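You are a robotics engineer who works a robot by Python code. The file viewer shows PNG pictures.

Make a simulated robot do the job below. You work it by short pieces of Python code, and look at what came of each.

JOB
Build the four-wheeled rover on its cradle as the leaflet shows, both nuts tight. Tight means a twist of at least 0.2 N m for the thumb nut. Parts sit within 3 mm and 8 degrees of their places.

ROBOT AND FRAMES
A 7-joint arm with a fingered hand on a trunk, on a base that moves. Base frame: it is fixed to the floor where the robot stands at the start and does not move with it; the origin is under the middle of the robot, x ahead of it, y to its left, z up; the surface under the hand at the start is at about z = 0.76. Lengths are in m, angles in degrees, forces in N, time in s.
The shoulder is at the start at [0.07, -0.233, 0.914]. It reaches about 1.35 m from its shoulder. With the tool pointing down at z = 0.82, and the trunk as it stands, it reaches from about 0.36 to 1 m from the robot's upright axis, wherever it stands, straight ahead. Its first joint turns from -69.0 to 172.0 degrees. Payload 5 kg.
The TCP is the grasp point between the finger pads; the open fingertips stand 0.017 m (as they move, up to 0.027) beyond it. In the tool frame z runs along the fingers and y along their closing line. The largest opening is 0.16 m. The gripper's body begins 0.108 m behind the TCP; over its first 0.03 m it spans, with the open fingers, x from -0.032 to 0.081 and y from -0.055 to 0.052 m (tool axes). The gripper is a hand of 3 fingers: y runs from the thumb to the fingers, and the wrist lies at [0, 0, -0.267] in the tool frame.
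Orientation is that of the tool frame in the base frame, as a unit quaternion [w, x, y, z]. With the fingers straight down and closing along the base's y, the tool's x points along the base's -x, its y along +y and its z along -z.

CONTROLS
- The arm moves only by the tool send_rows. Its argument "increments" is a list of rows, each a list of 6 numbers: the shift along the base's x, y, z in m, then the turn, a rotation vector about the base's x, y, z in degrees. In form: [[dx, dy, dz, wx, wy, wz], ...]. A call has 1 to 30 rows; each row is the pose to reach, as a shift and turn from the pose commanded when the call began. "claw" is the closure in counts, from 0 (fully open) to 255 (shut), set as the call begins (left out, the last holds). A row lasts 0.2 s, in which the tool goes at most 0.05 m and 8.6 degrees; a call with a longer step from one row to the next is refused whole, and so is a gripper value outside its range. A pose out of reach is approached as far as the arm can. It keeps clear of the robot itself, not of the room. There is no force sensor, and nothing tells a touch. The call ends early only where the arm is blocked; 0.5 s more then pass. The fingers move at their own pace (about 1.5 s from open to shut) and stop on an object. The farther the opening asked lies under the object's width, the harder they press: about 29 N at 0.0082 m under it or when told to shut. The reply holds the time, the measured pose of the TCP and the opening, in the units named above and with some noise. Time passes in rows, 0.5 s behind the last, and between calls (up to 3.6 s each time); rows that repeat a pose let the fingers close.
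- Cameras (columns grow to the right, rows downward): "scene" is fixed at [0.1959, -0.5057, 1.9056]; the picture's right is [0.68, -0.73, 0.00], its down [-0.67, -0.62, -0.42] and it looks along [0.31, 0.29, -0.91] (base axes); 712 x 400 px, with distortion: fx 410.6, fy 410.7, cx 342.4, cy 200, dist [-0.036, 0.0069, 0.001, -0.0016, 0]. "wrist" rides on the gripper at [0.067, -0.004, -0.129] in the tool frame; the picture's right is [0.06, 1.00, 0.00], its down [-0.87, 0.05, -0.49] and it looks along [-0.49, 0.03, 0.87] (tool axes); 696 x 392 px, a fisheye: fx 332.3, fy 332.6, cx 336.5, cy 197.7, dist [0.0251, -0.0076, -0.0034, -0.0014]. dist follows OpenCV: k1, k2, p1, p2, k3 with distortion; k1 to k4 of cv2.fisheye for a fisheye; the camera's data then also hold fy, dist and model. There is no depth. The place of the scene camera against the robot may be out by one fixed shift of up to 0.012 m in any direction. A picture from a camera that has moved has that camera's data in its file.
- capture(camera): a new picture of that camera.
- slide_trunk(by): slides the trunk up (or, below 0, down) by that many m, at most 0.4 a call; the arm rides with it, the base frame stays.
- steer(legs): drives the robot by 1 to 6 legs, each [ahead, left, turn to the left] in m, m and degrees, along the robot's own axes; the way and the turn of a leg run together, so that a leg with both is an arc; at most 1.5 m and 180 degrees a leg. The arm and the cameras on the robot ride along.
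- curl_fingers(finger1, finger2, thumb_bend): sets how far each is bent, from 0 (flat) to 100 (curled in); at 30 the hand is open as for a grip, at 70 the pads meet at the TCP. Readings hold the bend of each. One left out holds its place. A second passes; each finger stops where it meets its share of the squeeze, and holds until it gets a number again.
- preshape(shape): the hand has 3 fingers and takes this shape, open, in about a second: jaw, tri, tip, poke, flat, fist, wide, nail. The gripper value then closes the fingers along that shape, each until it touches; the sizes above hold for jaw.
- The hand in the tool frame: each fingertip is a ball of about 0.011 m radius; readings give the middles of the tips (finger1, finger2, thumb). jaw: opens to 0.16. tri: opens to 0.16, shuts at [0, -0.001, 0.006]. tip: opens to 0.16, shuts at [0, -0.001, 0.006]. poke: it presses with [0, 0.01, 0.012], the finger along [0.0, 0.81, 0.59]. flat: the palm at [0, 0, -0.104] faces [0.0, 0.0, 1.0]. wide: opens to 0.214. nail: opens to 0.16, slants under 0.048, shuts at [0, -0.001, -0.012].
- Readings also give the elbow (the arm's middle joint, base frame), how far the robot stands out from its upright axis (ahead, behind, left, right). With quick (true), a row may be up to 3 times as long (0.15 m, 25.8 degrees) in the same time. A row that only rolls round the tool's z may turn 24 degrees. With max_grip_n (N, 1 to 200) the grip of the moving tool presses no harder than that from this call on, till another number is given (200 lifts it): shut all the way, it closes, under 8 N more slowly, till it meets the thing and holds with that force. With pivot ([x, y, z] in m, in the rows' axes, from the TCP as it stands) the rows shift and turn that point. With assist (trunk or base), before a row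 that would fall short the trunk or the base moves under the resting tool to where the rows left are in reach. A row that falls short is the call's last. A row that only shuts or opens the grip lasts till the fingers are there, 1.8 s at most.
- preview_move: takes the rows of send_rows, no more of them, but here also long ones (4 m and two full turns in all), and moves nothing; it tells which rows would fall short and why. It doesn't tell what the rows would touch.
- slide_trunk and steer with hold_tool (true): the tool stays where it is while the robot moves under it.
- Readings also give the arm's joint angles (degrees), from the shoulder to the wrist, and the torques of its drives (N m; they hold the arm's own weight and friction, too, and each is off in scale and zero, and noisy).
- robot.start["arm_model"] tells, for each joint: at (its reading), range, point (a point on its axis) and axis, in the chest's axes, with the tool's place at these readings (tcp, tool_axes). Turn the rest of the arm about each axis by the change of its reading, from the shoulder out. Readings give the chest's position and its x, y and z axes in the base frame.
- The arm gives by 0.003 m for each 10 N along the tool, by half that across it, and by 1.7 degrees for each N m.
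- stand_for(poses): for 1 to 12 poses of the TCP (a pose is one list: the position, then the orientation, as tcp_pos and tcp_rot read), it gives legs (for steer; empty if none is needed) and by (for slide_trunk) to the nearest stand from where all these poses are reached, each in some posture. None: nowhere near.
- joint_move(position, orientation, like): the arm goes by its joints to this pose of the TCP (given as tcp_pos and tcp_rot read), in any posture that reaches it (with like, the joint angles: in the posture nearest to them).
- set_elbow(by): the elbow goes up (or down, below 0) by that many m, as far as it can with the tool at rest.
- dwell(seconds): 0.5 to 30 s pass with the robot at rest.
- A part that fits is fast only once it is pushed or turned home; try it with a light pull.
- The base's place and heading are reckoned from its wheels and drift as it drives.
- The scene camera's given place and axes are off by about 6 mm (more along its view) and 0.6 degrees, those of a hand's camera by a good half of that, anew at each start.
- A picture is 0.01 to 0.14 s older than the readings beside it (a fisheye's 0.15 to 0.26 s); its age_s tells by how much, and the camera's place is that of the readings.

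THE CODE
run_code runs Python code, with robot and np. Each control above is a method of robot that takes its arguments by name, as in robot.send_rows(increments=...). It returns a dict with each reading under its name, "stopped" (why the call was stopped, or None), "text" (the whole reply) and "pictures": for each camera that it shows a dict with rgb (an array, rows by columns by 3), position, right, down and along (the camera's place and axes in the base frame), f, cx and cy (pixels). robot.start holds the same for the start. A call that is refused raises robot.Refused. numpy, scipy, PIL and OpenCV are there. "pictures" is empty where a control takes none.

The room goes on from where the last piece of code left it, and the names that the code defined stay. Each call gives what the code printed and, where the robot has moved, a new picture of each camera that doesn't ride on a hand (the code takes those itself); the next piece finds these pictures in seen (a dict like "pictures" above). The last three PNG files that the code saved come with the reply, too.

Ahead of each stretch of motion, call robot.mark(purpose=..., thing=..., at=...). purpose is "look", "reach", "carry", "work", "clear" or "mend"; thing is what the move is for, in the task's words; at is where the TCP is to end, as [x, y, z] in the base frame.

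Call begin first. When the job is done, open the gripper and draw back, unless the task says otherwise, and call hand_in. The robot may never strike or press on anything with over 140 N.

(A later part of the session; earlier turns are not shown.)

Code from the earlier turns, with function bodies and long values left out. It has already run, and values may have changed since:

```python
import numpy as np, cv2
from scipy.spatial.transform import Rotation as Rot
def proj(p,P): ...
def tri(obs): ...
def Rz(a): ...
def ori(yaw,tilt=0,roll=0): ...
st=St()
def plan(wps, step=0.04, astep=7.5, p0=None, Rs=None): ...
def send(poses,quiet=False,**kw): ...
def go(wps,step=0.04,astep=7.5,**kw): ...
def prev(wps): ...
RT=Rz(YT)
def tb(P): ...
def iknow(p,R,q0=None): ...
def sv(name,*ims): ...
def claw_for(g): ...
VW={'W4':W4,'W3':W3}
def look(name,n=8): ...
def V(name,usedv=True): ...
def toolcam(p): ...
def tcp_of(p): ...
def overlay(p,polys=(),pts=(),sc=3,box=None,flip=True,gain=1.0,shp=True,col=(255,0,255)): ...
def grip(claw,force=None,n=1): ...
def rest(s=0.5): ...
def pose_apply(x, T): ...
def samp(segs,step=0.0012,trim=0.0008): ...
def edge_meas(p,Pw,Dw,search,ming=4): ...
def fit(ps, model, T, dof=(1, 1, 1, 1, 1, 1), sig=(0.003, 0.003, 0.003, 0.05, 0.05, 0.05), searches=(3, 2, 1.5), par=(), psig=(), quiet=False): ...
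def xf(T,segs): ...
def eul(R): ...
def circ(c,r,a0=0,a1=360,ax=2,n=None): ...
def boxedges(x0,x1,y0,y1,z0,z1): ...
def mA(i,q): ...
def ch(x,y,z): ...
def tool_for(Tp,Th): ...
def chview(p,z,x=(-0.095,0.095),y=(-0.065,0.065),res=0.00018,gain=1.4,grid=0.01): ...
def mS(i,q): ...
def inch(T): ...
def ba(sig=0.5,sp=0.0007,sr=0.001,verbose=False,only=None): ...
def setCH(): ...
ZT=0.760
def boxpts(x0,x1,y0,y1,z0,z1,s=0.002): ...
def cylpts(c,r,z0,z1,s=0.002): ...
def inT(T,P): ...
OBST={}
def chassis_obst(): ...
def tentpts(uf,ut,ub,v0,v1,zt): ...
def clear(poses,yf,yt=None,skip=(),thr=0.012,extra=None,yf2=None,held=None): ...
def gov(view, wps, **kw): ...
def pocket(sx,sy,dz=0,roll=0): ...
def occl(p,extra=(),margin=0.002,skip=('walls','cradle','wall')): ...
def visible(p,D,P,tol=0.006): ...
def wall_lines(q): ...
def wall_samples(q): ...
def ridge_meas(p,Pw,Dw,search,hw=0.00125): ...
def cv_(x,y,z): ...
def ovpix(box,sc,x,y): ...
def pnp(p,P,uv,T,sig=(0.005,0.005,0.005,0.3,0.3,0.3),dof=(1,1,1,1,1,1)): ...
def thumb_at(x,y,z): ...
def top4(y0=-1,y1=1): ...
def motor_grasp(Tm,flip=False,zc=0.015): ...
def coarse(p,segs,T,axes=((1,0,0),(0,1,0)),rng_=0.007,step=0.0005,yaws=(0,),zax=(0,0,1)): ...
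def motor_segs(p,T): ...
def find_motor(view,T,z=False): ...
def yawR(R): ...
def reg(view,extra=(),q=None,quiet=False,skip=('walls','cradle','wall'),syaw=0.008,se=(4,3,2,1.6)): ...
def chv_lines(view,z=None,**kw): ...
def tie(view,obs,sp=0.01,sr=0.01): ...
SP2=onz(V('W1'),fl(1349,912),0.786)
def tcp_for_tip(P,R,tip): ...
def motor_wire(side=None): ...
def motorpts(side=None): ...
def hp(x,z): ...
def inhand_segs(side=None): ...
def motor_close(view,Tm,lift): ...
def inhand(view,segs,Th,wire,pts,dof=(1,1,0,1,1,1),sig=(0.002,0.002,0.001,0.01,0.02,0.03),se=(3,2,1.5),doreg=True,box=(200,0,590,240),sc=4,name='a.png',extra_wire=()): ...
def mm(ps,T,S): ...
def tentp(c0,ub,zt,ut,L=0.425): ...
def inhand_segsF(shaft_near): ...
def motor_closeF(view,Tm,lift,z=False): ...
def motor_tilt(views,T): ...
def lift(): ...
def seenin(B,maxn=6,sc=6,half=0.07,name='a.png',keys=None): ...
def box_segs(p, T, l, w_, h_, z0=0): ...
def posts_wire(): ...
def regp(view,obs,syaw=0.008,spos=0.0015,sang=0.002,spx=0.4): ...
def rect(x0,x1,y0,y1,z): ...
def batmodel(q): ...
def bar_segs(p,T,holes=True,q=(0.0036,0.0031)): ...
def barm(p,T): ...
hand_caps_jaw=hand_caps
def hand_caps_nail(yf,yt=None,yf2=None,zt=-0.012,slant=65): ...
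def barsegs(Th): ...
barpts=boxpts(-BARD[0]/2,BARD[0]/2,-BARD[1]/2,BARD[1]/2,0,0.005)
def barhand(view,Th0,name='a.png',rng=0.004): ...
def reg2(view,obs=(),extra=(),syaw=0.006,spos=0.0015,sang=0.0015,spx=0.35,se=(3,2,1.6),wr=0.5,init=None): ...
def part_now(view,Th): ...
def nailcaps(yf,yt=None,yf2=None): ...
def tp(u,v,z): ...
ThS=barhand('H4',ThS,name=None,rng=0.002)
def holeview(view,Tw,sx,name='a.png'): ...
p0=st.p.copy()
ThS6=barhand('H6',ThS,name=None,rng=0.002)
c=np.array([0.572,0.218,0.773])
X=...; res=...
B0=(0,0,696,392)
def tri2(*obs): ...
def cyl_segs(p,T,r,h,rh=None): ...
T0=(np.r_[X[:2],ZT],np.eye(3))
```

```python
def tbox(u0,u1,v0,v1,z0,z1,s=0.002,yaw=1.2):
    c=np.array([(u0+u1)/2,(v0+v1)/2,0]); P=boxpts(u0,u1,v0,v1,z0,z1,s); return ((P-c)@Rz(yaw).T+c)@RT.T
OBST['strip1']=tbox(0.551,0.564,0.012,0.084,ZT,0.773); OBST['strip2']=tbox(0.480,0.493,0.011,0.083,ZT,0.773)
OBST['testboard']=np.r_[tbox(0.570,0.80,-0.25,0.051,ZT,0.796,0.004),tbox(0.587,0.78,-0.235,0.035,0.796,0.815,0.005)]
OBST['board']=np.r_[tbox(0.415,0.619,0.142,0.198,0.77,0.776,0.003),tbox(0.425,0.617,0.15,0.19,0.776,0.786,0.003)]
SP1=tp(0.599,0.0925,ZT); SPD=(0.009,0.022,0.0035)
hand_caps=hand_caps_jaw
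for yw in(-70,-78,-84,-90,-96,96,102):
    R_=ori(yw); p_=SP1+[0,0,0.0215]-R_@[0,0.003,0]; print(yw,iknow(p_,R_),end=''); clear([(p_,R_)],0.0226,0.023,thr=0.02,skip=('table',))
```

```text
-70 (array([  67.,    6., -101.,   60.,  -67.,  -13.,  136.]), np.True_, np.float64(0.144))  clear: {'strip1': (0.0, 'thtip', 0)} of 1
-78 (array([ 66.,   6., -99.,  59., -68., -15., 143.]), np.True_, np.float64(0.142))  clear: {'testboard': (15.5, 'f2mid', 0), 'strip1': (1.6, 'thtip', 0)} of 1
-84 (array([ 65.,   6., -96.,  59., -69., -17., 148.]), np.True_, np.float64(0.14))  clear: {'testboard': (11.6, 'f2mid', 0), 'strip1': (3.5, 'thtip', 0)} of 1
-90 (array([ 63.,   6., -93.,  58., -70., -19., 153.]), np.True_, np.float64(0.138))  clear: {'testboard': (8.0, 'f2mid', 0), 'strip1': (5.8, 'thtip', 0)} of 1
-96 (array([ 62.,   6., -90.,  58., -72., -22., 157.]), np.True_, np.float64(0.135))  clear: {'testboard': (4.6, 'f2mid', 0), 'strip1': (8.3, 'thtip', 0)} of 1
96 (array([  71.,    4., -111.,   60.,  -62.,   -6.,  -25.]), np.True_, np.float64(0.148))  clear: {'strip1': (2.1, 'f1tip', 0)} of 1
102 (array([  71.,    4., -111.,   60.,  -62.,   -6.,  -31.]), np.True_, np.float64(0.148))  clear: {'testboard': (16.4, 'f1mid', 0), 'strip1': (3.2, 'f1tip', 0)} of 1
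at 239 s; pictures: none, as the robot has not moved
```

```python
Rs=ori(-90); pS=SP1+[0,0,0.0215]-Rs@[0,0.003,0]
hand_caps=hand_caps_nail
wps=[(st.p+[0,0,0.02],None,0.01),(st.p+[0,0,0.06],None,0.03),(tp(0.42,0.0,0.905),ori(-82),0.045),(np.r_[pS[:2],0.875],Rs,0.045)]
P_=plan(wps); print(len(P_)); clear(P_,0.023,0.024,thr=0.03); prev(wps+[(pS,Rs)])
hand_caps=hand_caps_jaw; clear([P_[-1]],0.091,thr=0.05)
robot.mark(purpose="reach",thing="white spacer 1",at=list(pS))
go(wps); look('I0')
r=robot.preshape(shape='jaw'); st.last=r
go([(pS+[0,0,0.035],None,0.009)],claw=claw_for(0.027)); print(st.last['fingertips'])
rest(); look('I1'); p=V('I1')
T0=(SP1.copy(),np.eye(3)); Tc=coarse(p,cyl_segs(p,T0,*SPD),T0,rng_=0.006); TS=fit(p,cyl_segs(p,Tc,*SPD),Tc,dof=(1,1,0,0,0,0))
t,Rv=tcp_of(p); print(tb(TS[0]),np.round(Rv.T@(TS[0]-t)*1000,1))
sv('a.png',overlay(p,xf(TS,cyl_segs(p,TS,*SPD)),sc=2.3,gain=1.2))
```

```text
13
  clear: {'studs': (6.5, 'thtip', 0), 'pins': (17.6, 'thtip', 0), 'motNR': (20.7, 'f2tip', 0), 'motNL': (21.4, 'f1tip', 0), 'battery': (12.6, 'f1tip', 0), 'barN': (11.1, 'thtip', 0)} of 13
every row is in reach
fingertips at the last pose, as now bent (base frame): [[0.59, 0.222, 0.793], [0.589, 0.192, 0.792], [0.543, 0.207, 0.794]]
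  clear: {'testboard': (49.3, 'f2tip', 0)} of 1
t 242.6 tcp [0.5657, 0.2055, 0.8757] err mm [-0.6 -2.6  0.7] deg [-0.   0.2 -0.2] gap 0.0235 stopped None
t 245.4 tcp [0.5658, 0.2076, 0.8183] err mm [-0.5 -0.5  1.8] deg [-0.   0.2 -0.2] gap 0.0505 stopped None
[[0.0148, 0.0286, 0.0061], [-0.0149, 0.0294, 0.0056], [-0.0004, -0.0431, 0.0045]]
 view 0 n 92 / 108 med|e| 0.22 per edge [-0.1, 0.2, -0.1, 0.4, -0.3]
 sd [0.05 0.05] par []
[0.59810685 0.09234086 0.76      ] [ 0.   2.7 56. ]
at 246 s; pictures: scene, a.png
```

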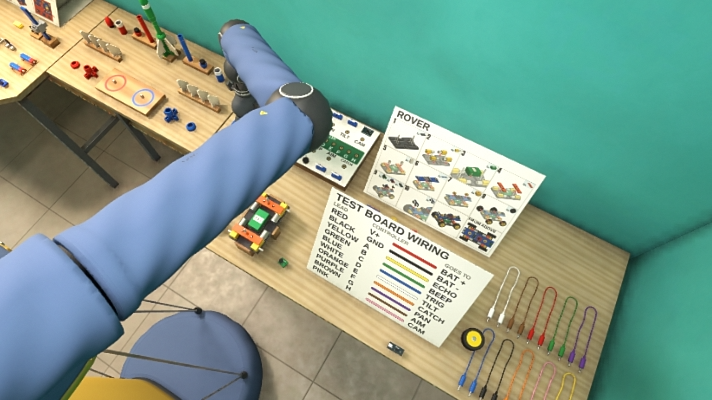

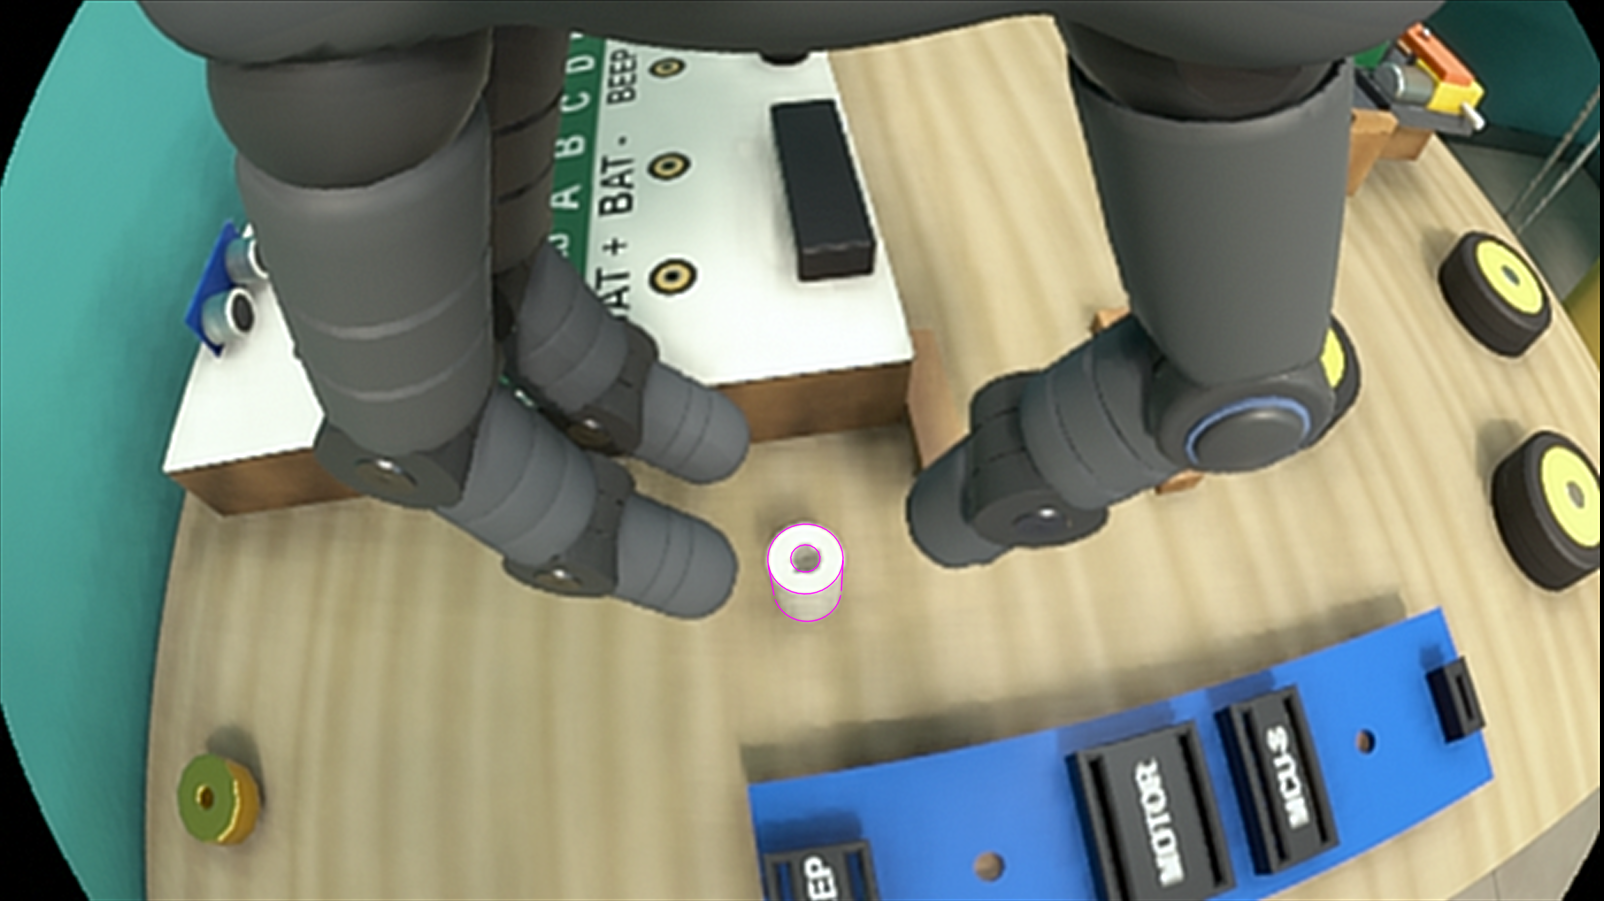

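```python
print(st.last['fingertips'],st.last['finger_gap'])
p0=st.p.copy()
go([(p0-[0,0,0.018],None,0.009),(p0-[0,0,0.0338],None,0.0055)]); print(st.last['fingertips'])
rest(); look('I2'); p=V('I2')
Tc=coarse(p,cyl_segs(p,TS,*SPD),TS,rng_=0.004); TS2=fit(p,cyl_segs(p,Tc,*SPD),Tc,dof=(1,1,1,0,0,0),sig=(.003,.003,.001,1,1,1))
t,Rv=tcp_of(p); print(tb(TS2[0]),np.round(Rv.T@(TS2[0]-t)*1000,1))
sv('a.png',overlay(p,xf(TS2,cyl_segs(p,TS2,*SPD)),sc=5,box=(230,90,470,250),gain=1.2))
```

```text
[[0.0151, 0.0227, 0.0061], [-0.0146, 0.0233, 0.0063], [-0.0002, -0.0307, 0.0029]] 0.0333
t 247.7 tcp [0.5669, 0.2069, 0.7821] err mm [ 0.6 -1.2 -0.6] deg [-0.1  0.1 -0.2] gap 0.0272 stopped None
[[0.0144, 0.0244, 0.0058], [-0.0147, 0.0236, 0.0065], [-0.0002, -0.0255, 0.005]]
 view 0 n 99 / 108 med|e| 0.23 per edge [-0.2, 0.2, 0.1, 0.1, -0.5]
 sd [0.04 0.19 0.41] par []
[0.59862312 0.09157254 0.76088117] [ 0.8  3.4 21.3]
at 248 s; pictures: scene, a.png
```

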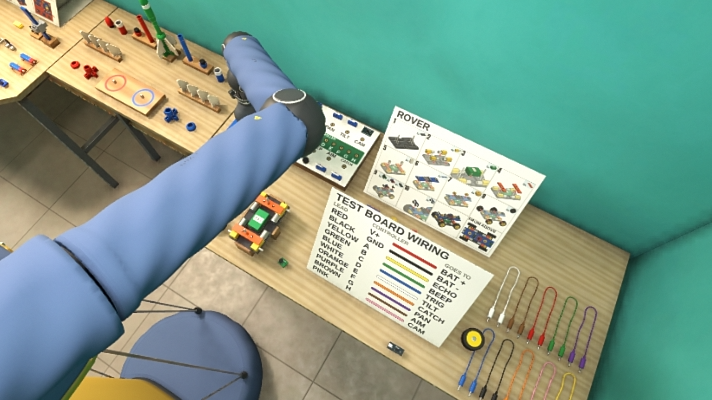

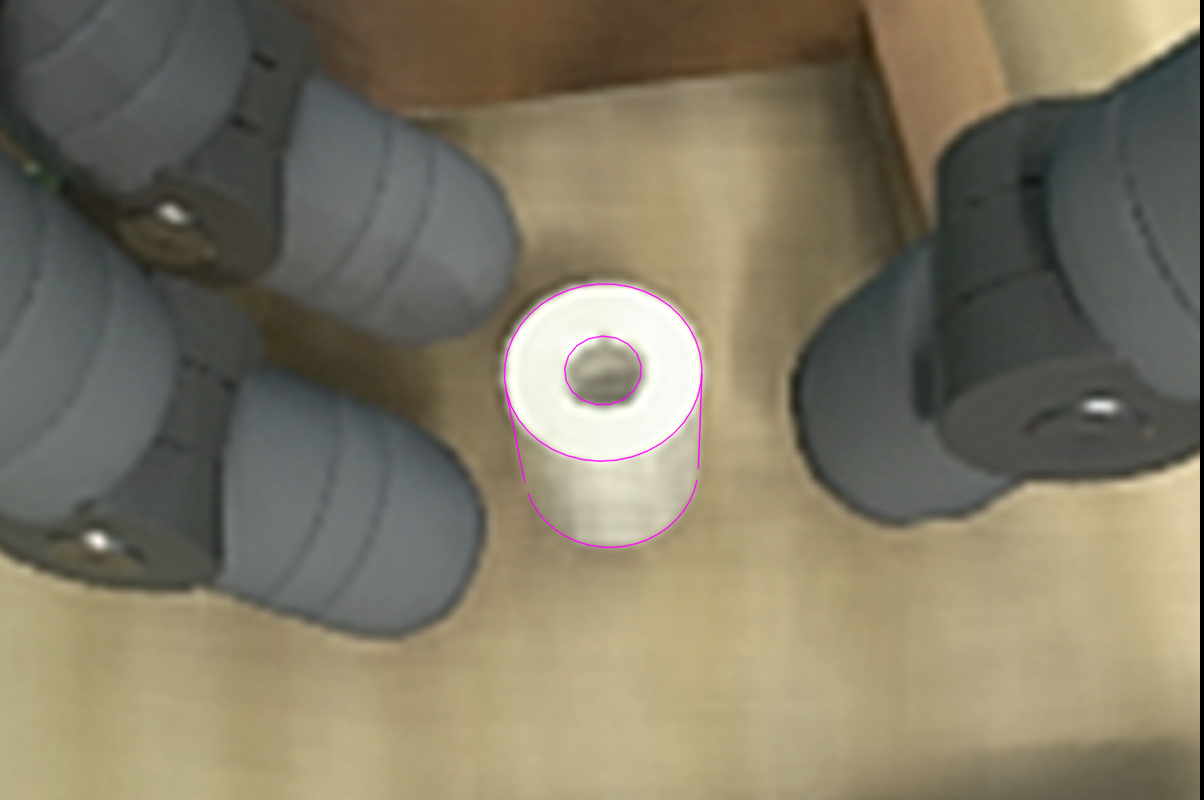

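```python
p1=st.p+st.R@np.array([0.0007,-0.0005,0])
send([(p1,st.R.copy())]*4,claw=claw_for(0.0075),max_grip_n=6); print(st.last['fingertips'])
rest(); look('I3'); print(st.last['fingertips'])
def cylhand(view,Th0,D,name='a.png',rng=0.004,sig=(.003,.003,.001,.05,.05,1),box=(230,90,470,250),drop=()):
    p=toolcam(VW[view]); sg=lambda T:[s for i,s in enumerate(cyl_segs(p,T,*D)) if i not in drop]
    T=coarse(p,sg(Th0),Th0,rng_=rng) if rng else Th0
    T=fit(p,sg(T),T,dof=(1,1,1,1,1,0),sig=sig); ax=T[1][:,2]; print(' in hand: base',np.round(T[0]*1000,1),'top',np.round((T[0]+ax*D[1])*1000,1),'lean',np.round(np.degrees(ax[:2]),1))
    if name: sv(name,overlay(p,xf(T,cyl_segs(p,T,*D)),sc=5,box=box,gain=1.2))
    return T
ThP=cylhand('I3',(np.array([0,0.0045,0.0213]),Rv.T.copy()),SPD)
```

```text
t 250.1 tcp [0.5662, 0.2075, 0.7822] err mm [ 0.4 -1.3 -0.5] deg [-0.1  0.1 -0.2] gap 0.0081 stopped None
[[0.0149, 0.015, 0.0066], [-0.0152, 0.0142, 0.0063], [-0.0006, -0.0141, 0.0036]]
[[0.0149, 0.015, 0.0066], [-0.0152, 0.0142, 0.0063], [0.0001, -0.0148, 0.0051]]
 view 0 n 67 / 108 med|e| 0.17 per edge [-0.1, -0.0, -0.0, 0.7, -0.3]
 sd [0.23 0.13 0.47 7.07 6.95] par []
 in hand: base [ 0.3  3.8 20.7] top [ 0.5  4.8 -1.3] lean [0.5 2.7]
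at 251 s; pictures: scene, a.png
```

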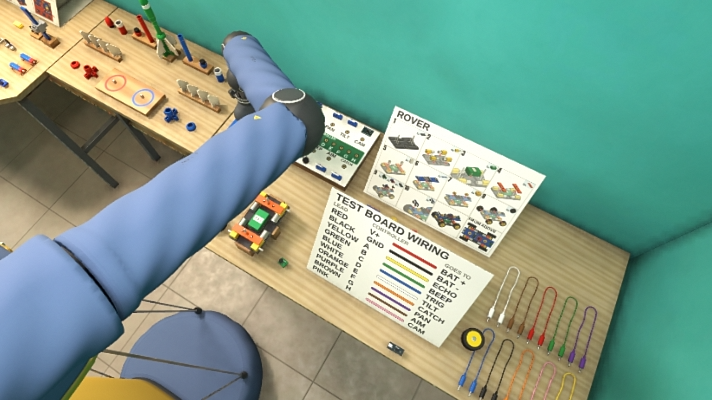

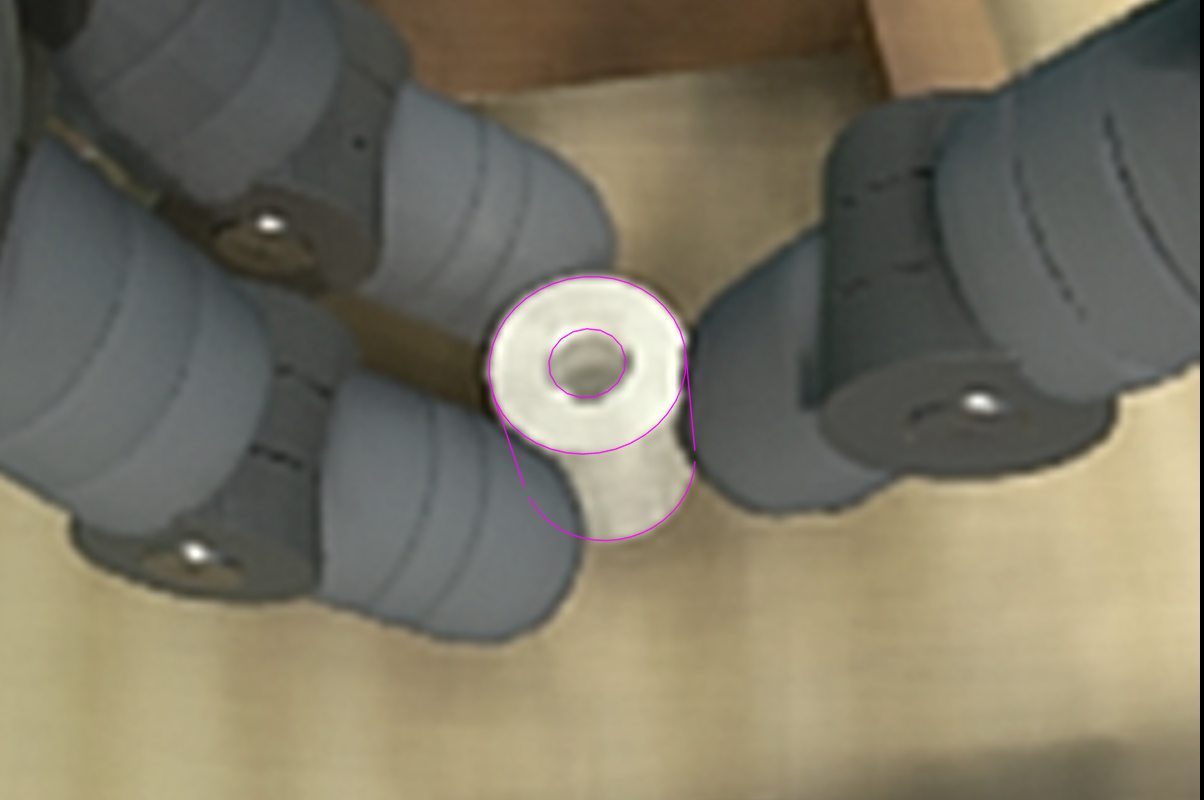

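```python
robot.mark(purpose="carry",thing="white spacer 1 onto the far stud",at=list(ch(0.05,0,0.053)))
send([(st.p.copy(),st.R.copy())]*2+plan([(st.p+[0,0,0.010],None,0.005),(st.p+[0,0,0.03],None,0.01)]),claw=claw_for(0.0035),max_grip_n=7); print(st.last['fingertips'])
rest(); look('I4')
ThP=cylhand('I4',ThP,SPD)
```

```text
t 252.2 tcp [0.567, 0.2079, 0.8126] err mm [ 1.2 -0.9 -0.1] deg [ 0.1  0.1 -0.2] gap 0.0083 stopped None
[[0.0153, 0.0142, 0.0067], [-0.0144, 0.0142, 0.0064], [-0.0002, -0.0134, 0.0039]]
 view 0 n 75 / 108 med|e| 0.29 per edge [-0.1, -0.1, -0.2, 0.9, -0.2]
 sd [0.23 0.11 0.52 5.78 6.6 ] par []
 in hand: base [-0.1  4.1 20.5] top [ 0.5  5.3 -1.5] lean [1.4 3. ]
at 253 s; pictures: scene, a.png
```

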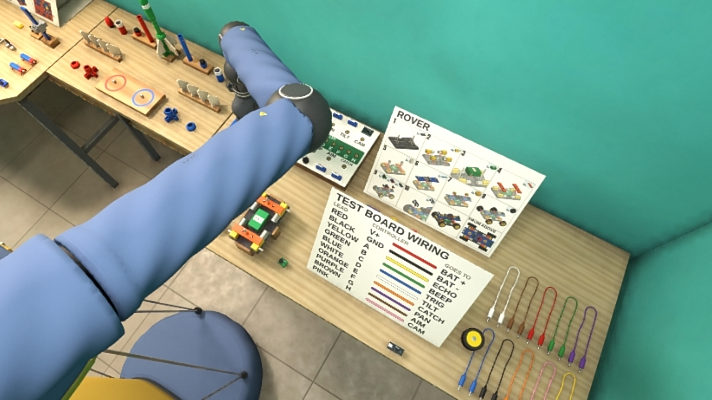

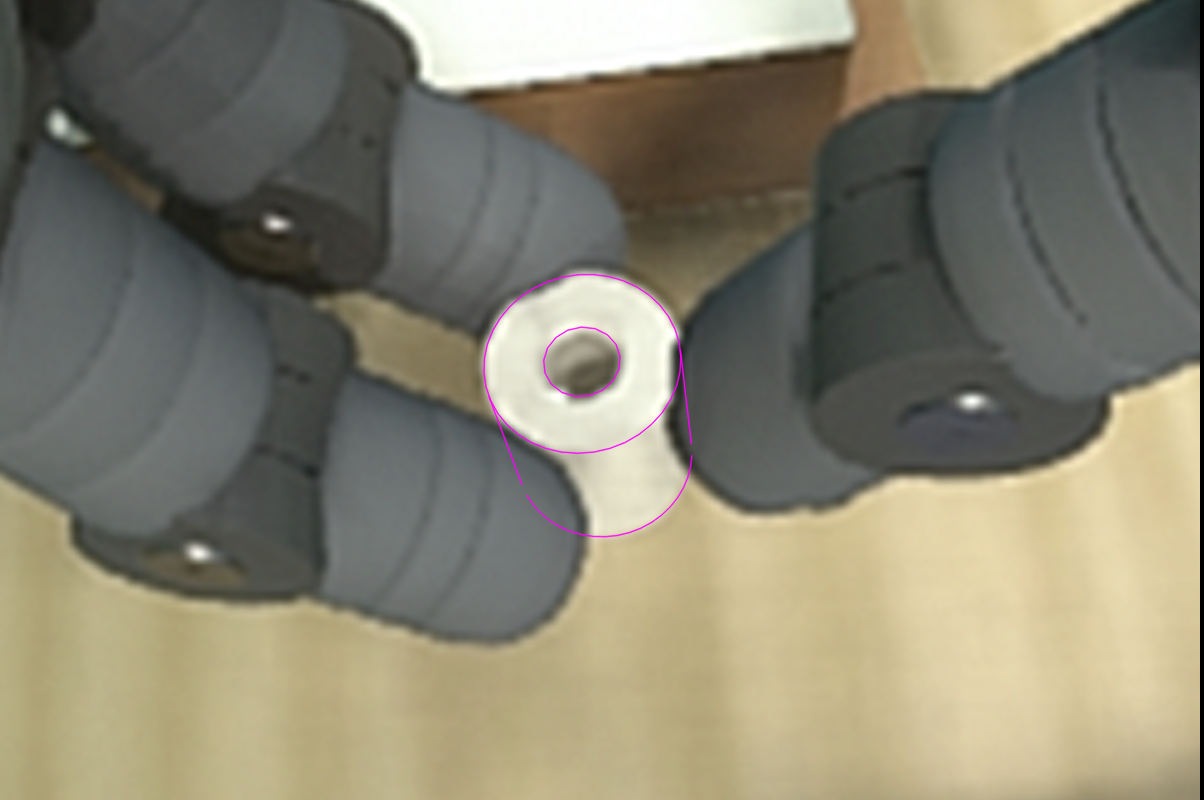

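```python
sppts=cylpts((0,0,0),0.009,0.022) if False else np.concatenate([circ((0,0,z),0.009,n=24) for z in np.linspace(0,0.022,8)]+[circ((0,0,z),r,n=16) for z in(0,0.022) for r in(.0035,.006)])
ax=ThP[1][:,2]; axd=np.array([0.8*np.radians(1.0),0.8*np.radians(3),-1]); axd/=np.linalg.norm(axd)
ThP=(ThP[0],Rot.align_vectors([axd],[ax])[0].as_matrix()@ThP[1])
Tp=(ch(0.054,0,0.0725),Rz(10)); pH,RH=tool_for(Tp,ThP); pH=pH+cv_(0.5,0.3,0); print(pH,eul(RH))
wps=[(tp(0.585,0.095,0.85),None,0.025),(tp(0.47,-0.02,0.905),ori(-84),0.042),(pH+cv_(12,12,10),RH,0.04),(pH+cv_(0,0,5),None,0.012),(pH,None,0.0025)]
P_=plan(wps,0.04,7); print(len(P_)); clear(P_,0.0145,0.014,held=inT(ThP,sppts),thr=0.03); prev(wps)
go(wps,astep=7); rest(); look('I5')
ThP=cylhand('I5',ThP,SPD,name=None,rng=0.002,sig=(.002,.002,.0007,.02,.02,1)); Tw=part_now('I5',ThP)
bb=(110,40,430,210)
sv('a.png',overlay(V('I5'),xf(st.CH,posts_wire())+xf(Tw,cyl_segs(V('I5'),Tw,*SPD)),sc=5,box=bb,gain=1.4))
bh=(315,100,385,200); sv('b.png',overlay(V('I5'),xf(st.CH,posts_wire())+xf(Tw,cyl_segs(V('I5'),Tw,*SPD)),sc=10,box=bh,gain=1.2),overlay(V('I5'),[],sc=10,box=bh,gain=1.2))
```

```text
[ 0.40176835 -0.0250199   0.89343832] [177.6   -0.8   99.92]
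14
  clear: {'studs': (3.8, 'held', 13), 'testboard': (29.8, 'f2tip', 0)} of 14
every row is in reach
fingertips at the last pose, as now bent (base frame): [[0.414, -0.009, 0.888], [0.418, -0.039, 0.887], [0.39, -0.028, 0.888]]
t 255.8 tcp [0.402, -0.0271, 0.8935] err mm [ 0.2 -2.1  0.1] deg [ 0.1  0.1 -0.3] gap 0.0083 stopped None
 view 0 n 70 / 108 med|e| 0.27 per edge [-0.2, -0.0, -0.2, 0.9, -0.2]
 sd [0.21 0.1  0.47 5.5  6.36] par []
 in hand: base [ 0.2  4.3 20.4] top [ 0.4  5.3 -1.6] lean [0.5 2.6]
 part in chassis (array([55. , -0.5, 73.3]), array([ 0.48,  0.28, -2.78]))
at 256 s; pictures: scene, a.png, b.png
```

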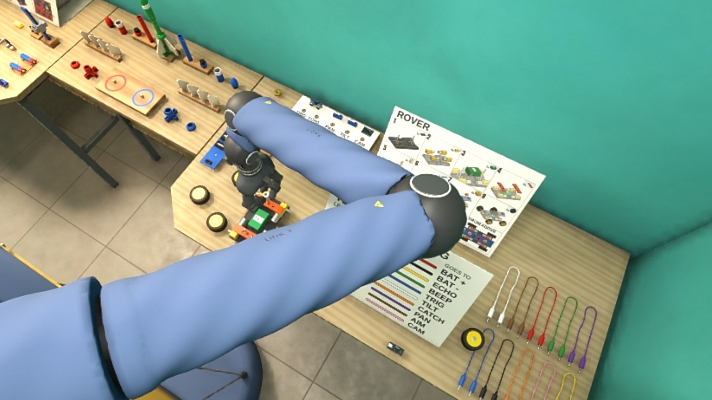

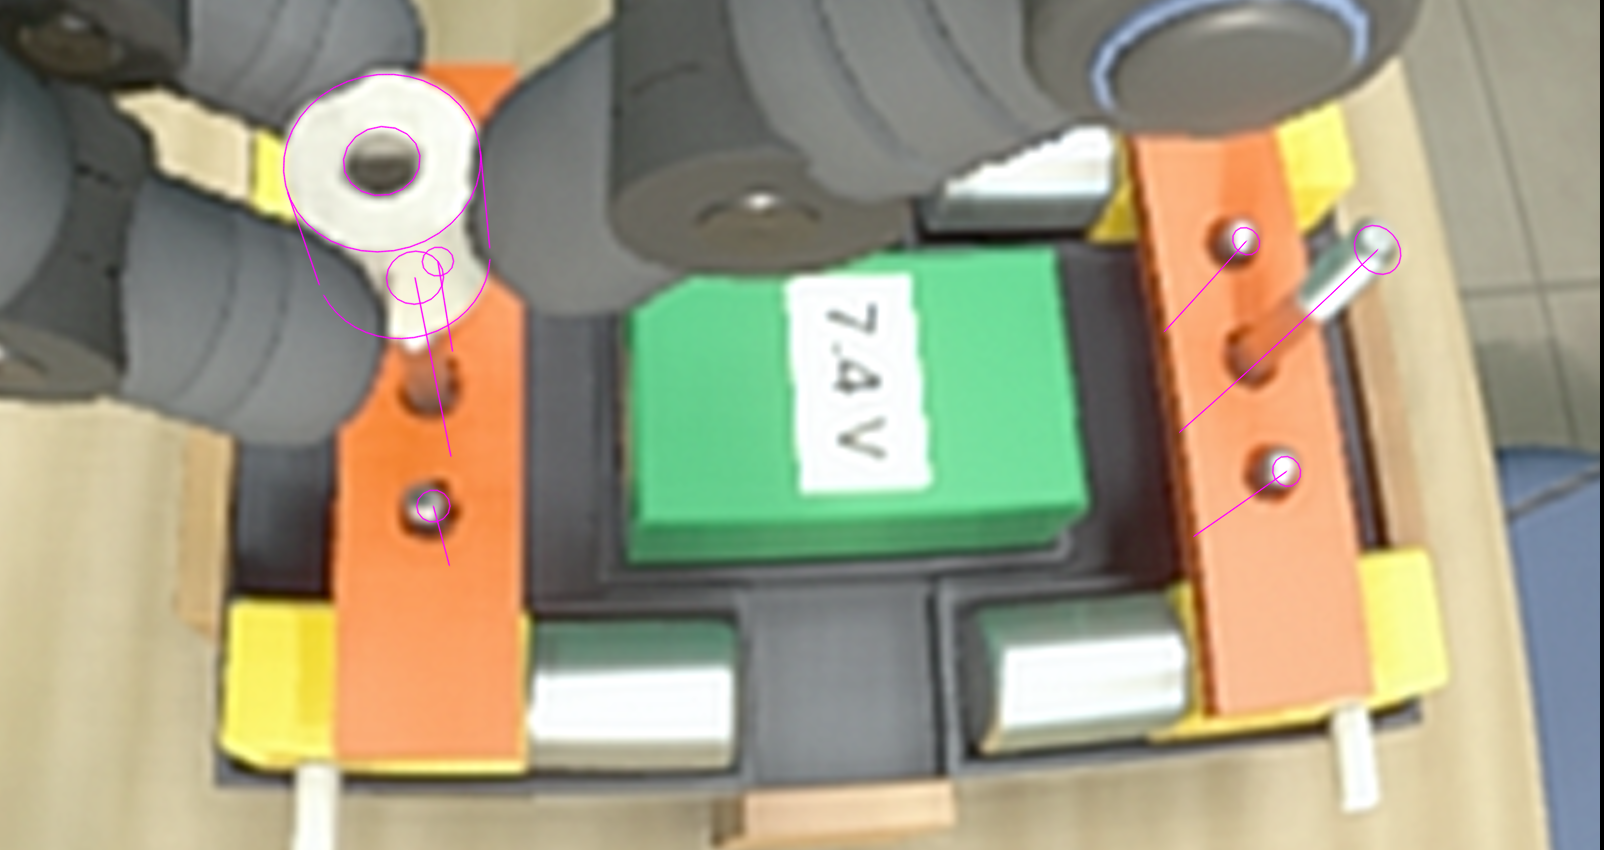

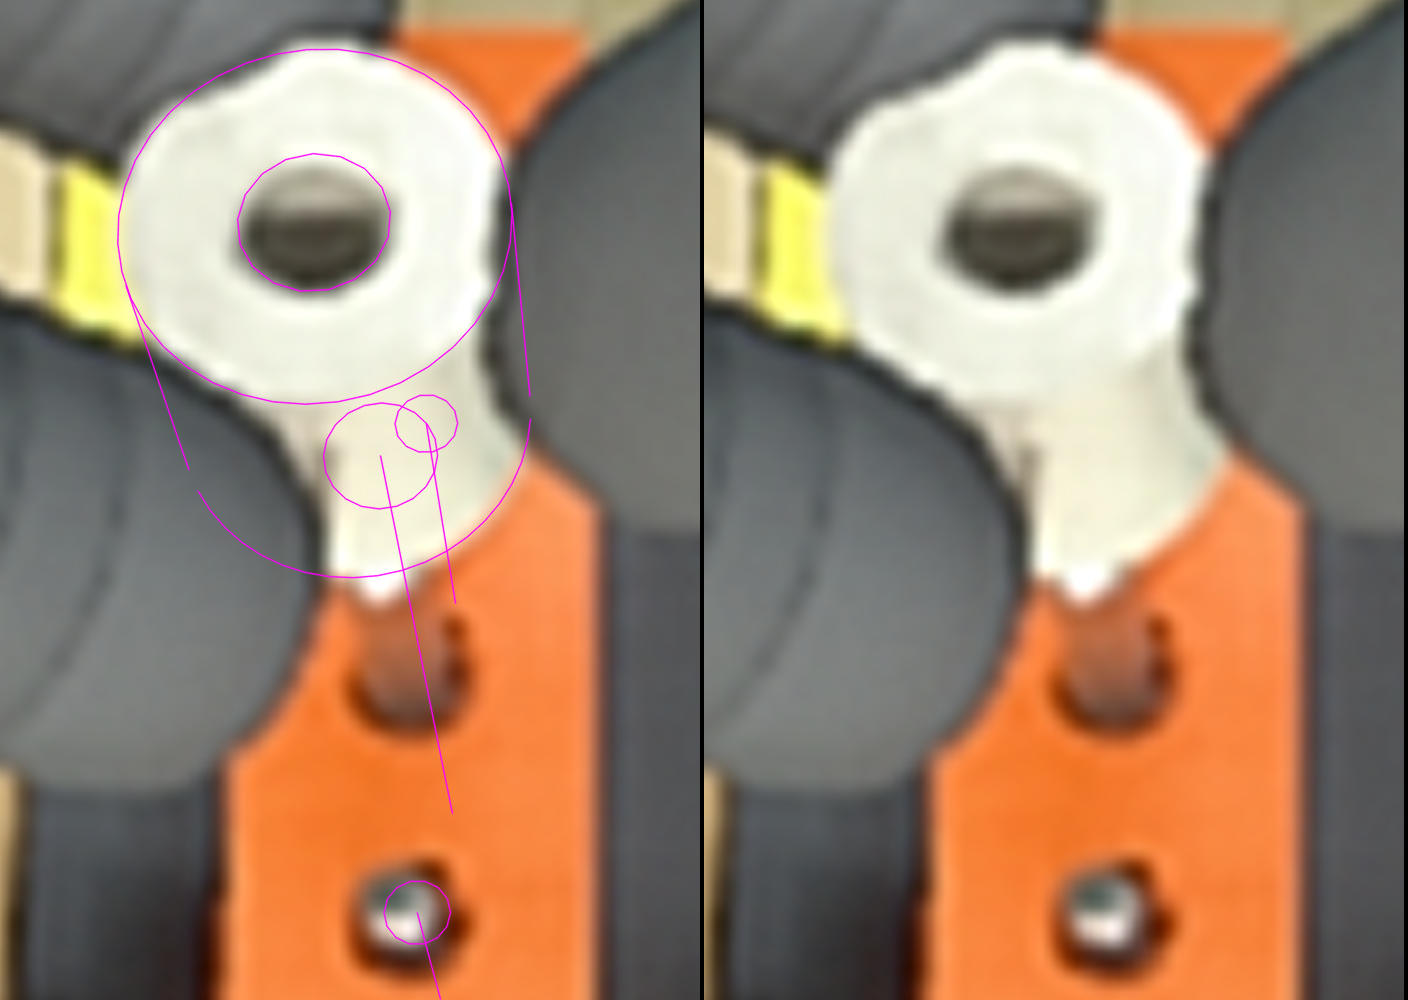

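```python
obs=[('pinFL',ovpix(bh,10,403,908)),('studN',ovpix(bb,5,1374,246)),('pinNR',ovpix(bb,5,1240,241)),('pinNL',ovpix(bb,5,1281,468)),((54,0,30),ovpix(bh,10,410,672))]
regp('I5',obs); Tw=part_now('I5',ThP)
reg2('I5',obs,[inT(Tw,sppts)]); Tw=part_now('I5',ThP)
sv('b.png',overlay(V('I5'),xf(st.CH,posts_wire()+[circ((.054,0,.030),.0026),circ((.054,0,.055),.0031)])+xf(Tw,cyl_segs(V('I5'),Tw,*SPD)+[circ((0,0,0),.0035)]),sc=10,box=bh,gain=1.2))
```

```text
regp I5 res [0.1, 0.3, 0.4, -0.2, -0.3, 0.5, -0.1, -0.2, -0.2, -0.4] dv [-0.7  0.2 -0.6] [-0.02  0.05 -0.    0.08]
 part in chassis (array([54.2, -0.2, 72.7]), array([ 0.47,  0.33, -2.71]))
 reg2 I5 n 22 / 81 med 0.46 pts [0.1, 0.4, 0.4, -0.2, -0.3, 0.6, -0.1, -0.2, -0.2, -0.4] dv [-0.7  0.2 -0.6] [-0.    0.04  0.    0.07]
 part in chassis (array([54.1, -0.2, 72.7]), array([ 0.48,  0.32, -2.71]))
at 256 s; pictures: b.png
```

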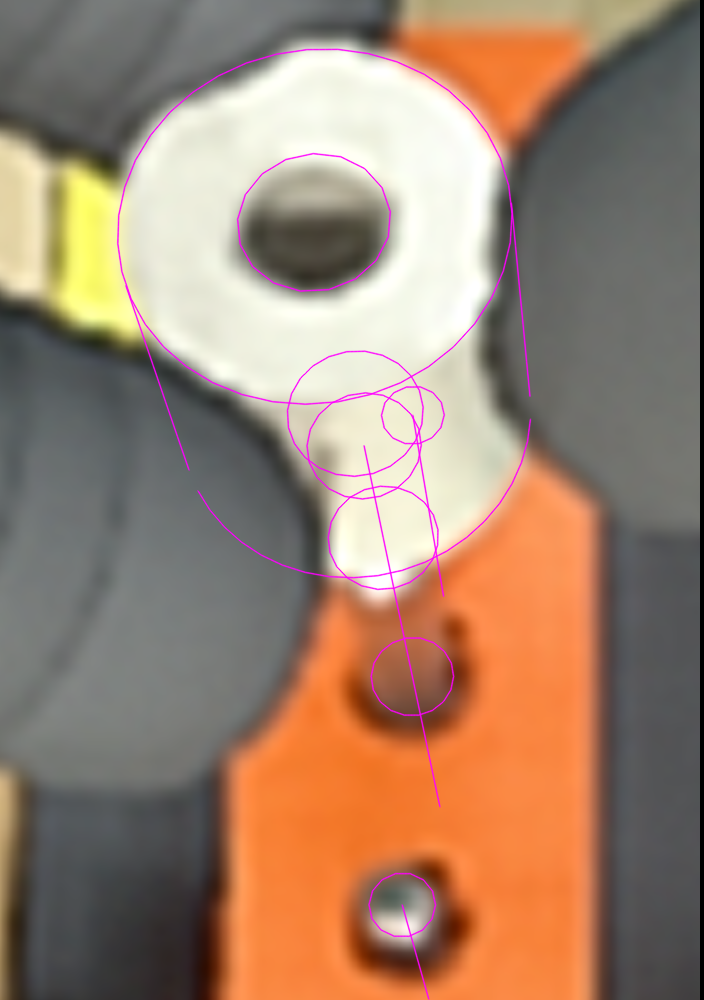

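```python
p0=st.p.copy()
go([(p0+cv_(-0.1,0.2,-3),None,0.003),(p0+cv_(-0.1,0.2,-8),None,0.0017),(p0+cv_(-0.1,0.2,-15),None,0.0035)]); rest(); look('I6')
ThP6=cylhand('I6',ThP,SPD,rng=0.002,sig=(.002,.002,.002,.05,.05,1)); print(st.last['fingertips'])
```

```text
t 258.2 tcp [0.4034, -0.025, 0.8792] err mm [ 1.8 -0.2  0.8] deg [ 0.1  0.1 -0.3] gap 0.0082 stopped None
 view 0 n 74 / 108 med|e| 0.28 per edge [-0.1, -0.1, -0.1, 1.3, -0.2]
 sd [0.24 0.12 0.57 6.12 6.44] par []
 in hand: base [ 0.2  3.6 19.7] top [ 0.7  5.2 -2.2] lean [1.2 4.2]
[[0.0153, 0.0142, 0.0067], [-0.0144, 0.0142, 0.0064], [-0.0002, -0.0134, 0.0039]]
at 259 s; pictures: scene, a.png
```

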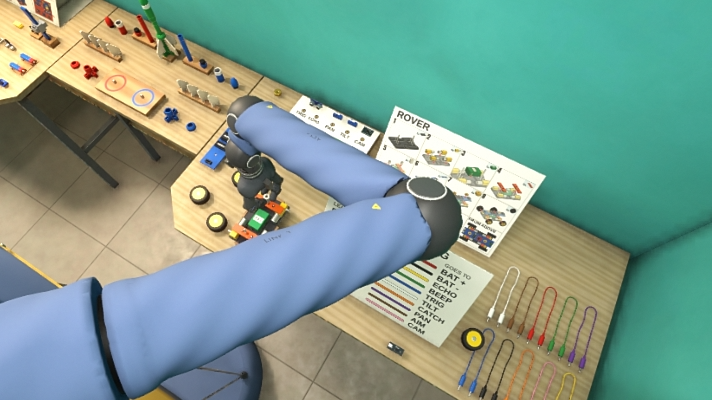

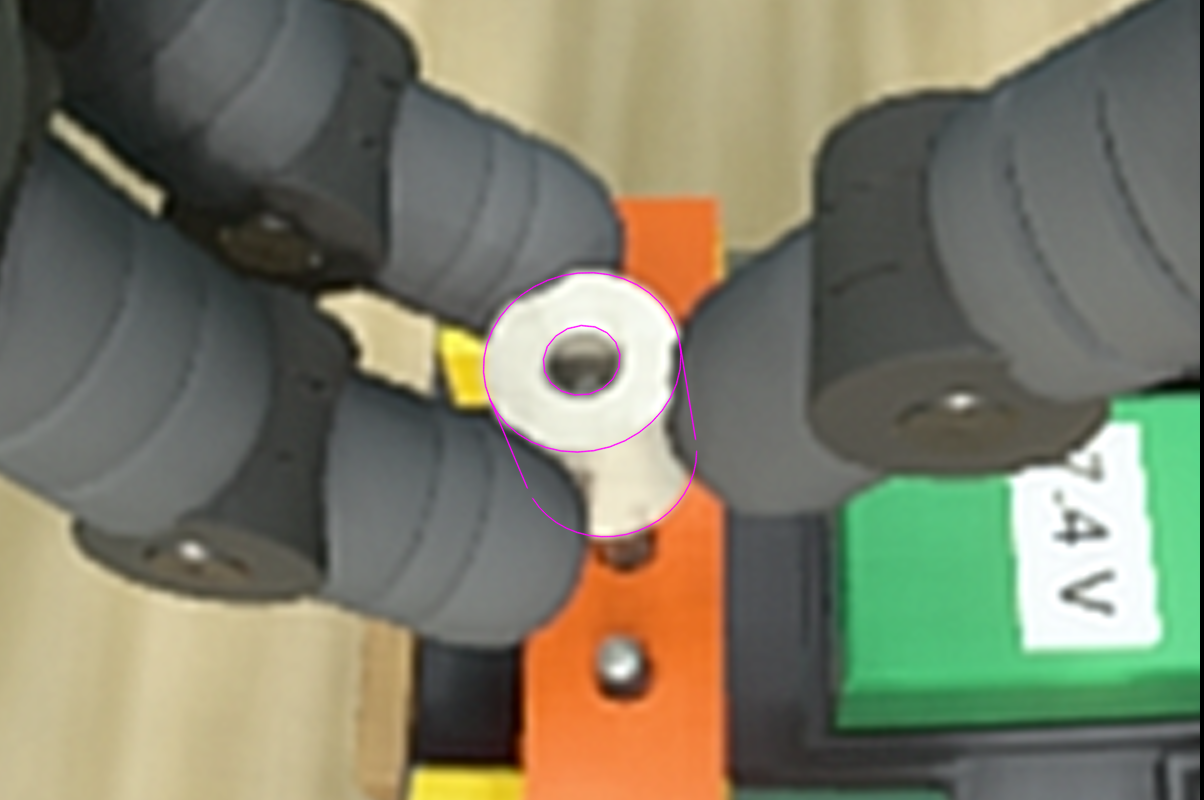

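```python
p0=st.p.copy()
go([(p0+cv_(-0.6,-0.3,-8),None,0.004),(p0+cv_(-0.6,-0.3,-22),None,0.005),(p0+cv_(-0.6,-0.3,-26),None,0.003)])
robot.mark(purpose="clear",thing="white spacer 1",at=list(st.p+[0,0,0.05]))
grip(claw_for(0.027),force=20)
rest(); look('I7')
p=V('I7'); T0=(ch(0.054,0,0.030),np.eye(3)); Tc=coarse(p,cyl_segs(p,T0,*SPD),T0,rng_=0.003); T_=fit(p,cyl_segs(p,Tc,*SPD),Tc,dof=(1,1,1,0,0,0)); print(inch(T_))
sv('a.png',overlay(p,xf(T_,cyl_segs(p,T_,*SPD)),sc=4,box=(130,50,470,250),gain=1.2))
```

```text
t 260.5 tcp [0.4016, -0.0254, 0.8537] err mm [ 0.5 -0.1  1.3] deg [ 0.1  0.1 -0.3] gap 0.0083 stopped None
t 261.8 tcp [0.4027, -0.0248, 0.8521] err mm [ 1.6  0.5 -0.3] deg [ 0.1  0.1 -0.3] gap 0.0258 stopped None
   tips [[0.0153, 0.024, 0.0073], [-0.0147, 0.0239, 0.0067], [0.0002, -0.0244, 0.0042]] bend [63.0, 63.0, 64.0]
 view 0 n 94 / 108 med|e| 0.17 per edge [-0.2, 0.1, -0.1, 0.1, -0.3]
 sd [0.09 0.18 0.43] par []
(array([53.7,  0.1, 31.6]), array([  0.  ,   0.  , -12.57]))
at 262 s; pictures: scene, a.png
```

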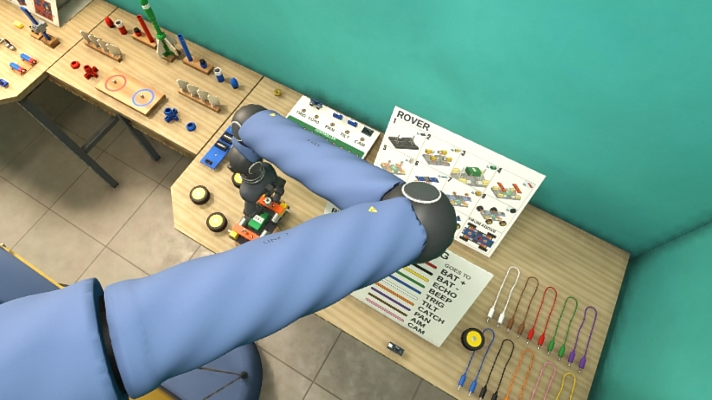

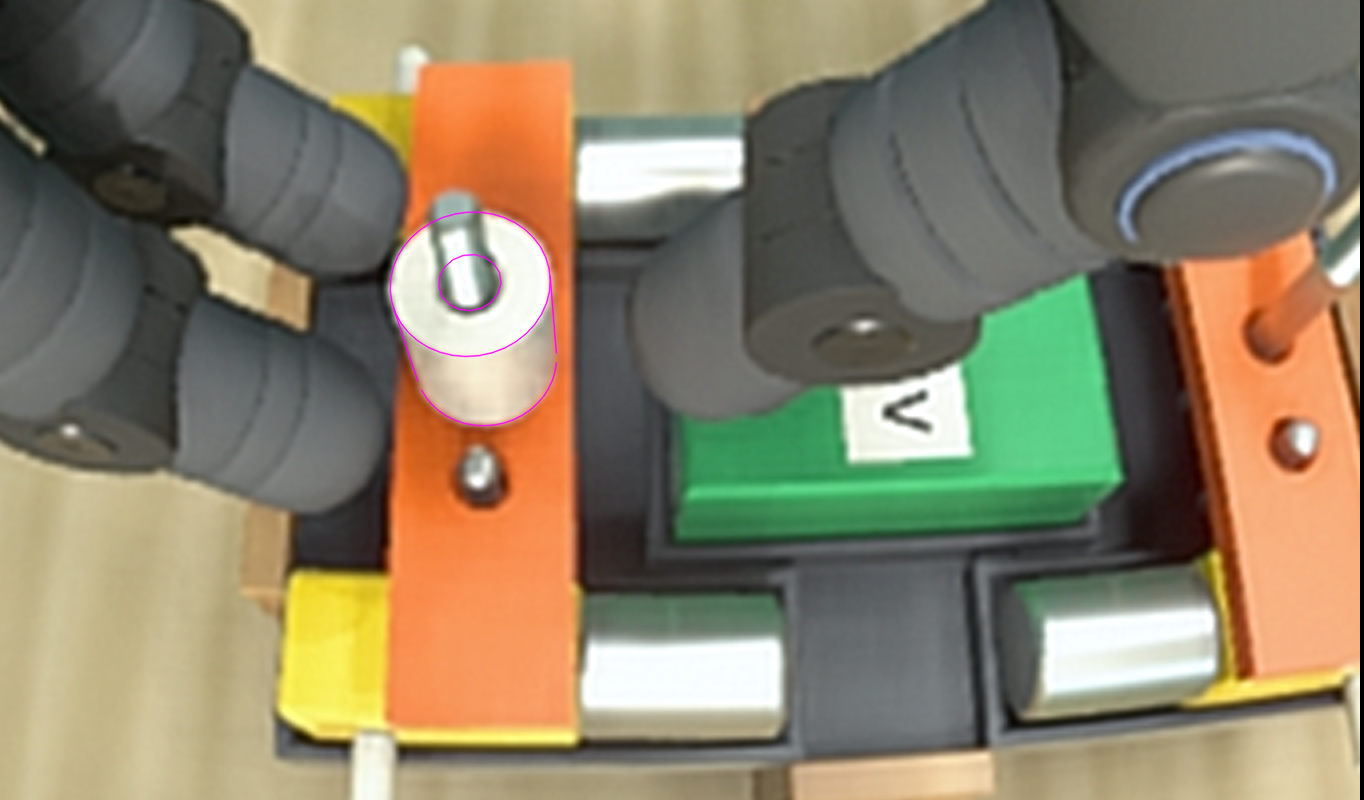

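```python
OBST['spF']=inT((ch(0.054,0,0.030),np.eye(3)),sppts)
print(SP2, tb(SP2)); seenin(np.r_[SP2[:2],0.772],4,half=0.05)
T0=(np.r_[SP2[:2],ZT],np.eye(3))
for k in('W1','C1','C2','C3','D4','D5'):
    try:
        p=V(k); uv=proj(p,T0[0]); 
        if not visible(p,occl(p,skip=('walls','cradle','wall','sp2')),(T0[0]+[0,0,0.011])[None])[0]: continue
        Tc=coarse(p,cyl_segs(p,T0,*SPD),T0,rng_=0.008); T_=fit(p,cyl_segs(p,Tc,*SPD),Tc,dof=(1,1,0,0,0,0),quiet=True); print(k,tb(T_[0]))
    except Exception as e: print(k,e)
for yw in(-80,-65,-50):
    R_=ori(yw); p_=T0[0]+[0,0,0.0215]-R_@[0,0.003,0]; print(yw,iknow(p_,R_),end=''); clear([(p_,R_)],0.024,0.0245,thr=0.04,skip=('table','sp2'))
```

```text
[ 0.67283963 -0.58577517  0.786     ] [ 0.54501602 -0.70626005  0.786     ]
[('C2', np.float64(0.16), [191.0, 104.0]), ('C4g', np.float64(0.16), [192.0, 109.0]), ('C4', np.float64(0.16), [192.0, 109.0]), ('C3', np.float64(0.16), [192.0, 109.0]), ('D3', np.float64(0.18), [520.0, 155.0]), ('C4h', np.float64(0.19), [214.0, 91.0]), ('C1', np.float64(0.19), [211.0, 91.0]), ('D2', np.float64(0.21), [494.0, 136.0]), ('D7', np.float64(0.22), [177.0, 257.0]), ('D7g', np.float64(0.22), [178.0, 258.0]), ('D1', np.float64(0.22), [487.0, 134.0]), ('D3h', np.float64(0.23), [490.0, 131.0]), ('D6', np.float64(0.23), [196.0, 234.0]), ('D8', np.float64(0.24), [192.0, 225.0])]
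W1 [ 0.54594006 -0.70875336  0.76      ]
C1 [ 0.54276851 -0.70951824  0.76      ]
C2 [ 0.54318222 -0.7105521   0.76      ]
C3 [ 0.54545201 -0.70896265  0.76      ]
D5 [ 0.54394148 -0.71080589  0.76      ]
-80 (array([ 63.,  57., -98.,  58., -56.,   3.,  96.]), np.True_, np.float64(0.023))  clear: {'card': (6.0, 'thtip', 0), 'leaflet': (27.1, 'f1mid', 0)} of 1
-65 (array([ 63.,  57., -99.,  58., -55.,   4.,  81.]), np.True_, np.float64(0.023))  clear: {'card': (7.3, 'thtip', 0), 'leaflet': (25.6, 'f2mid', 0)} of 1
-50 (array([  64.,   57., -100.,   58.,  -55.,    4.,   66.]), np.True_, np.float64(0.024))  clear: {'card': (11.8, 'thtip', 0), 'leaflet': (25.3, 'f2mid', 0)} of 1
at 262 s; pictures: a.png
```

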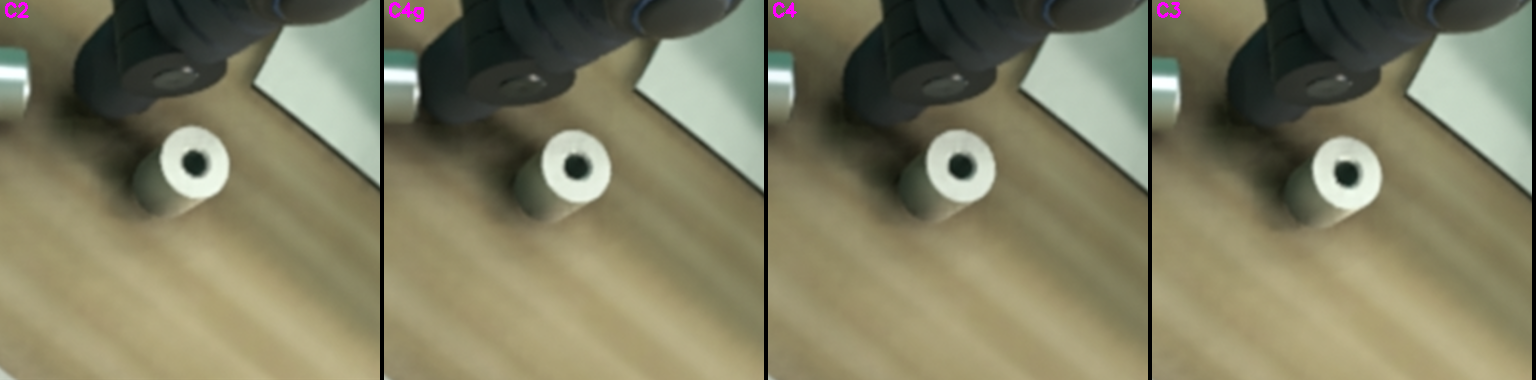

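```python
def chk(wps,yf,yt=None,held=None,thr=0.03,step=0.048,astep=8.4,skip=(),every=2):
    P_=plan(wps,step,astep); clear(P_,yf,yt,held=held,thr=thr,skip=skip); q=None; L=[]
    for p_,R_ in P_[::every]+[P_[-1]]:
        q,ok,cl=iknow(p_,R_,q); L.append((float(cl),bool(ok),int(q[6]),int(q[5])))
    print('  arm',min(L),'ok',all(l[1] for l in L),'J7',[l[2] for l in L]); prev(wps); return P_
SP2b=tp(0.5443,-0.7097,ZT); Rs=ori(-55); pS=SP2b+[0,0,0.0215]-Rs@[0,0.003,0]
wps=[(st.p+[0,0,0.018],None,0.009),(st.p+[0,0,0.05],None,0.03),(tp(0.53,-0.19,0.93),ori(-78),0.048),(tp(0.578,-0.32,0.93),ori(-72),0.048),(tp(0.575,-0.62,0.90),Rs,0.048),(pS+[0.004,0.003,0.07],None,0.04),(pS+[0,0,0.035],None,0.018)]
P_=chk(wps,0.024,0.0245,skip=('sp2',))
```

```text
clear: {'studs': (10.7, 'f2tip', 1), 'pins': (16.2, 'f2tip', 0), 'motFL': (22.9, 'f1tip', 0), 'motFR': (22.8, 'f2tip', 0), 'battery': (16.0, 'thtip', 0), 'barF': (16.5, 'f2tip', 0), 'spF': (5.1, 'f2tip', 0)} of 23
  arm (0.026, True, 71, 2) ok True J7 [166, 169, 165, 155, 144, 130, 117, 104, 90, 80, 73, 71, 71]
every row is in reach
fingertips at the last pose, as now bent (base frame): [[0.682, -0.566, 0.809], [0.699, -0.591, 0.809], [0.65, -0.606, 0.811]]
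at 262 s; pictures: scene
```

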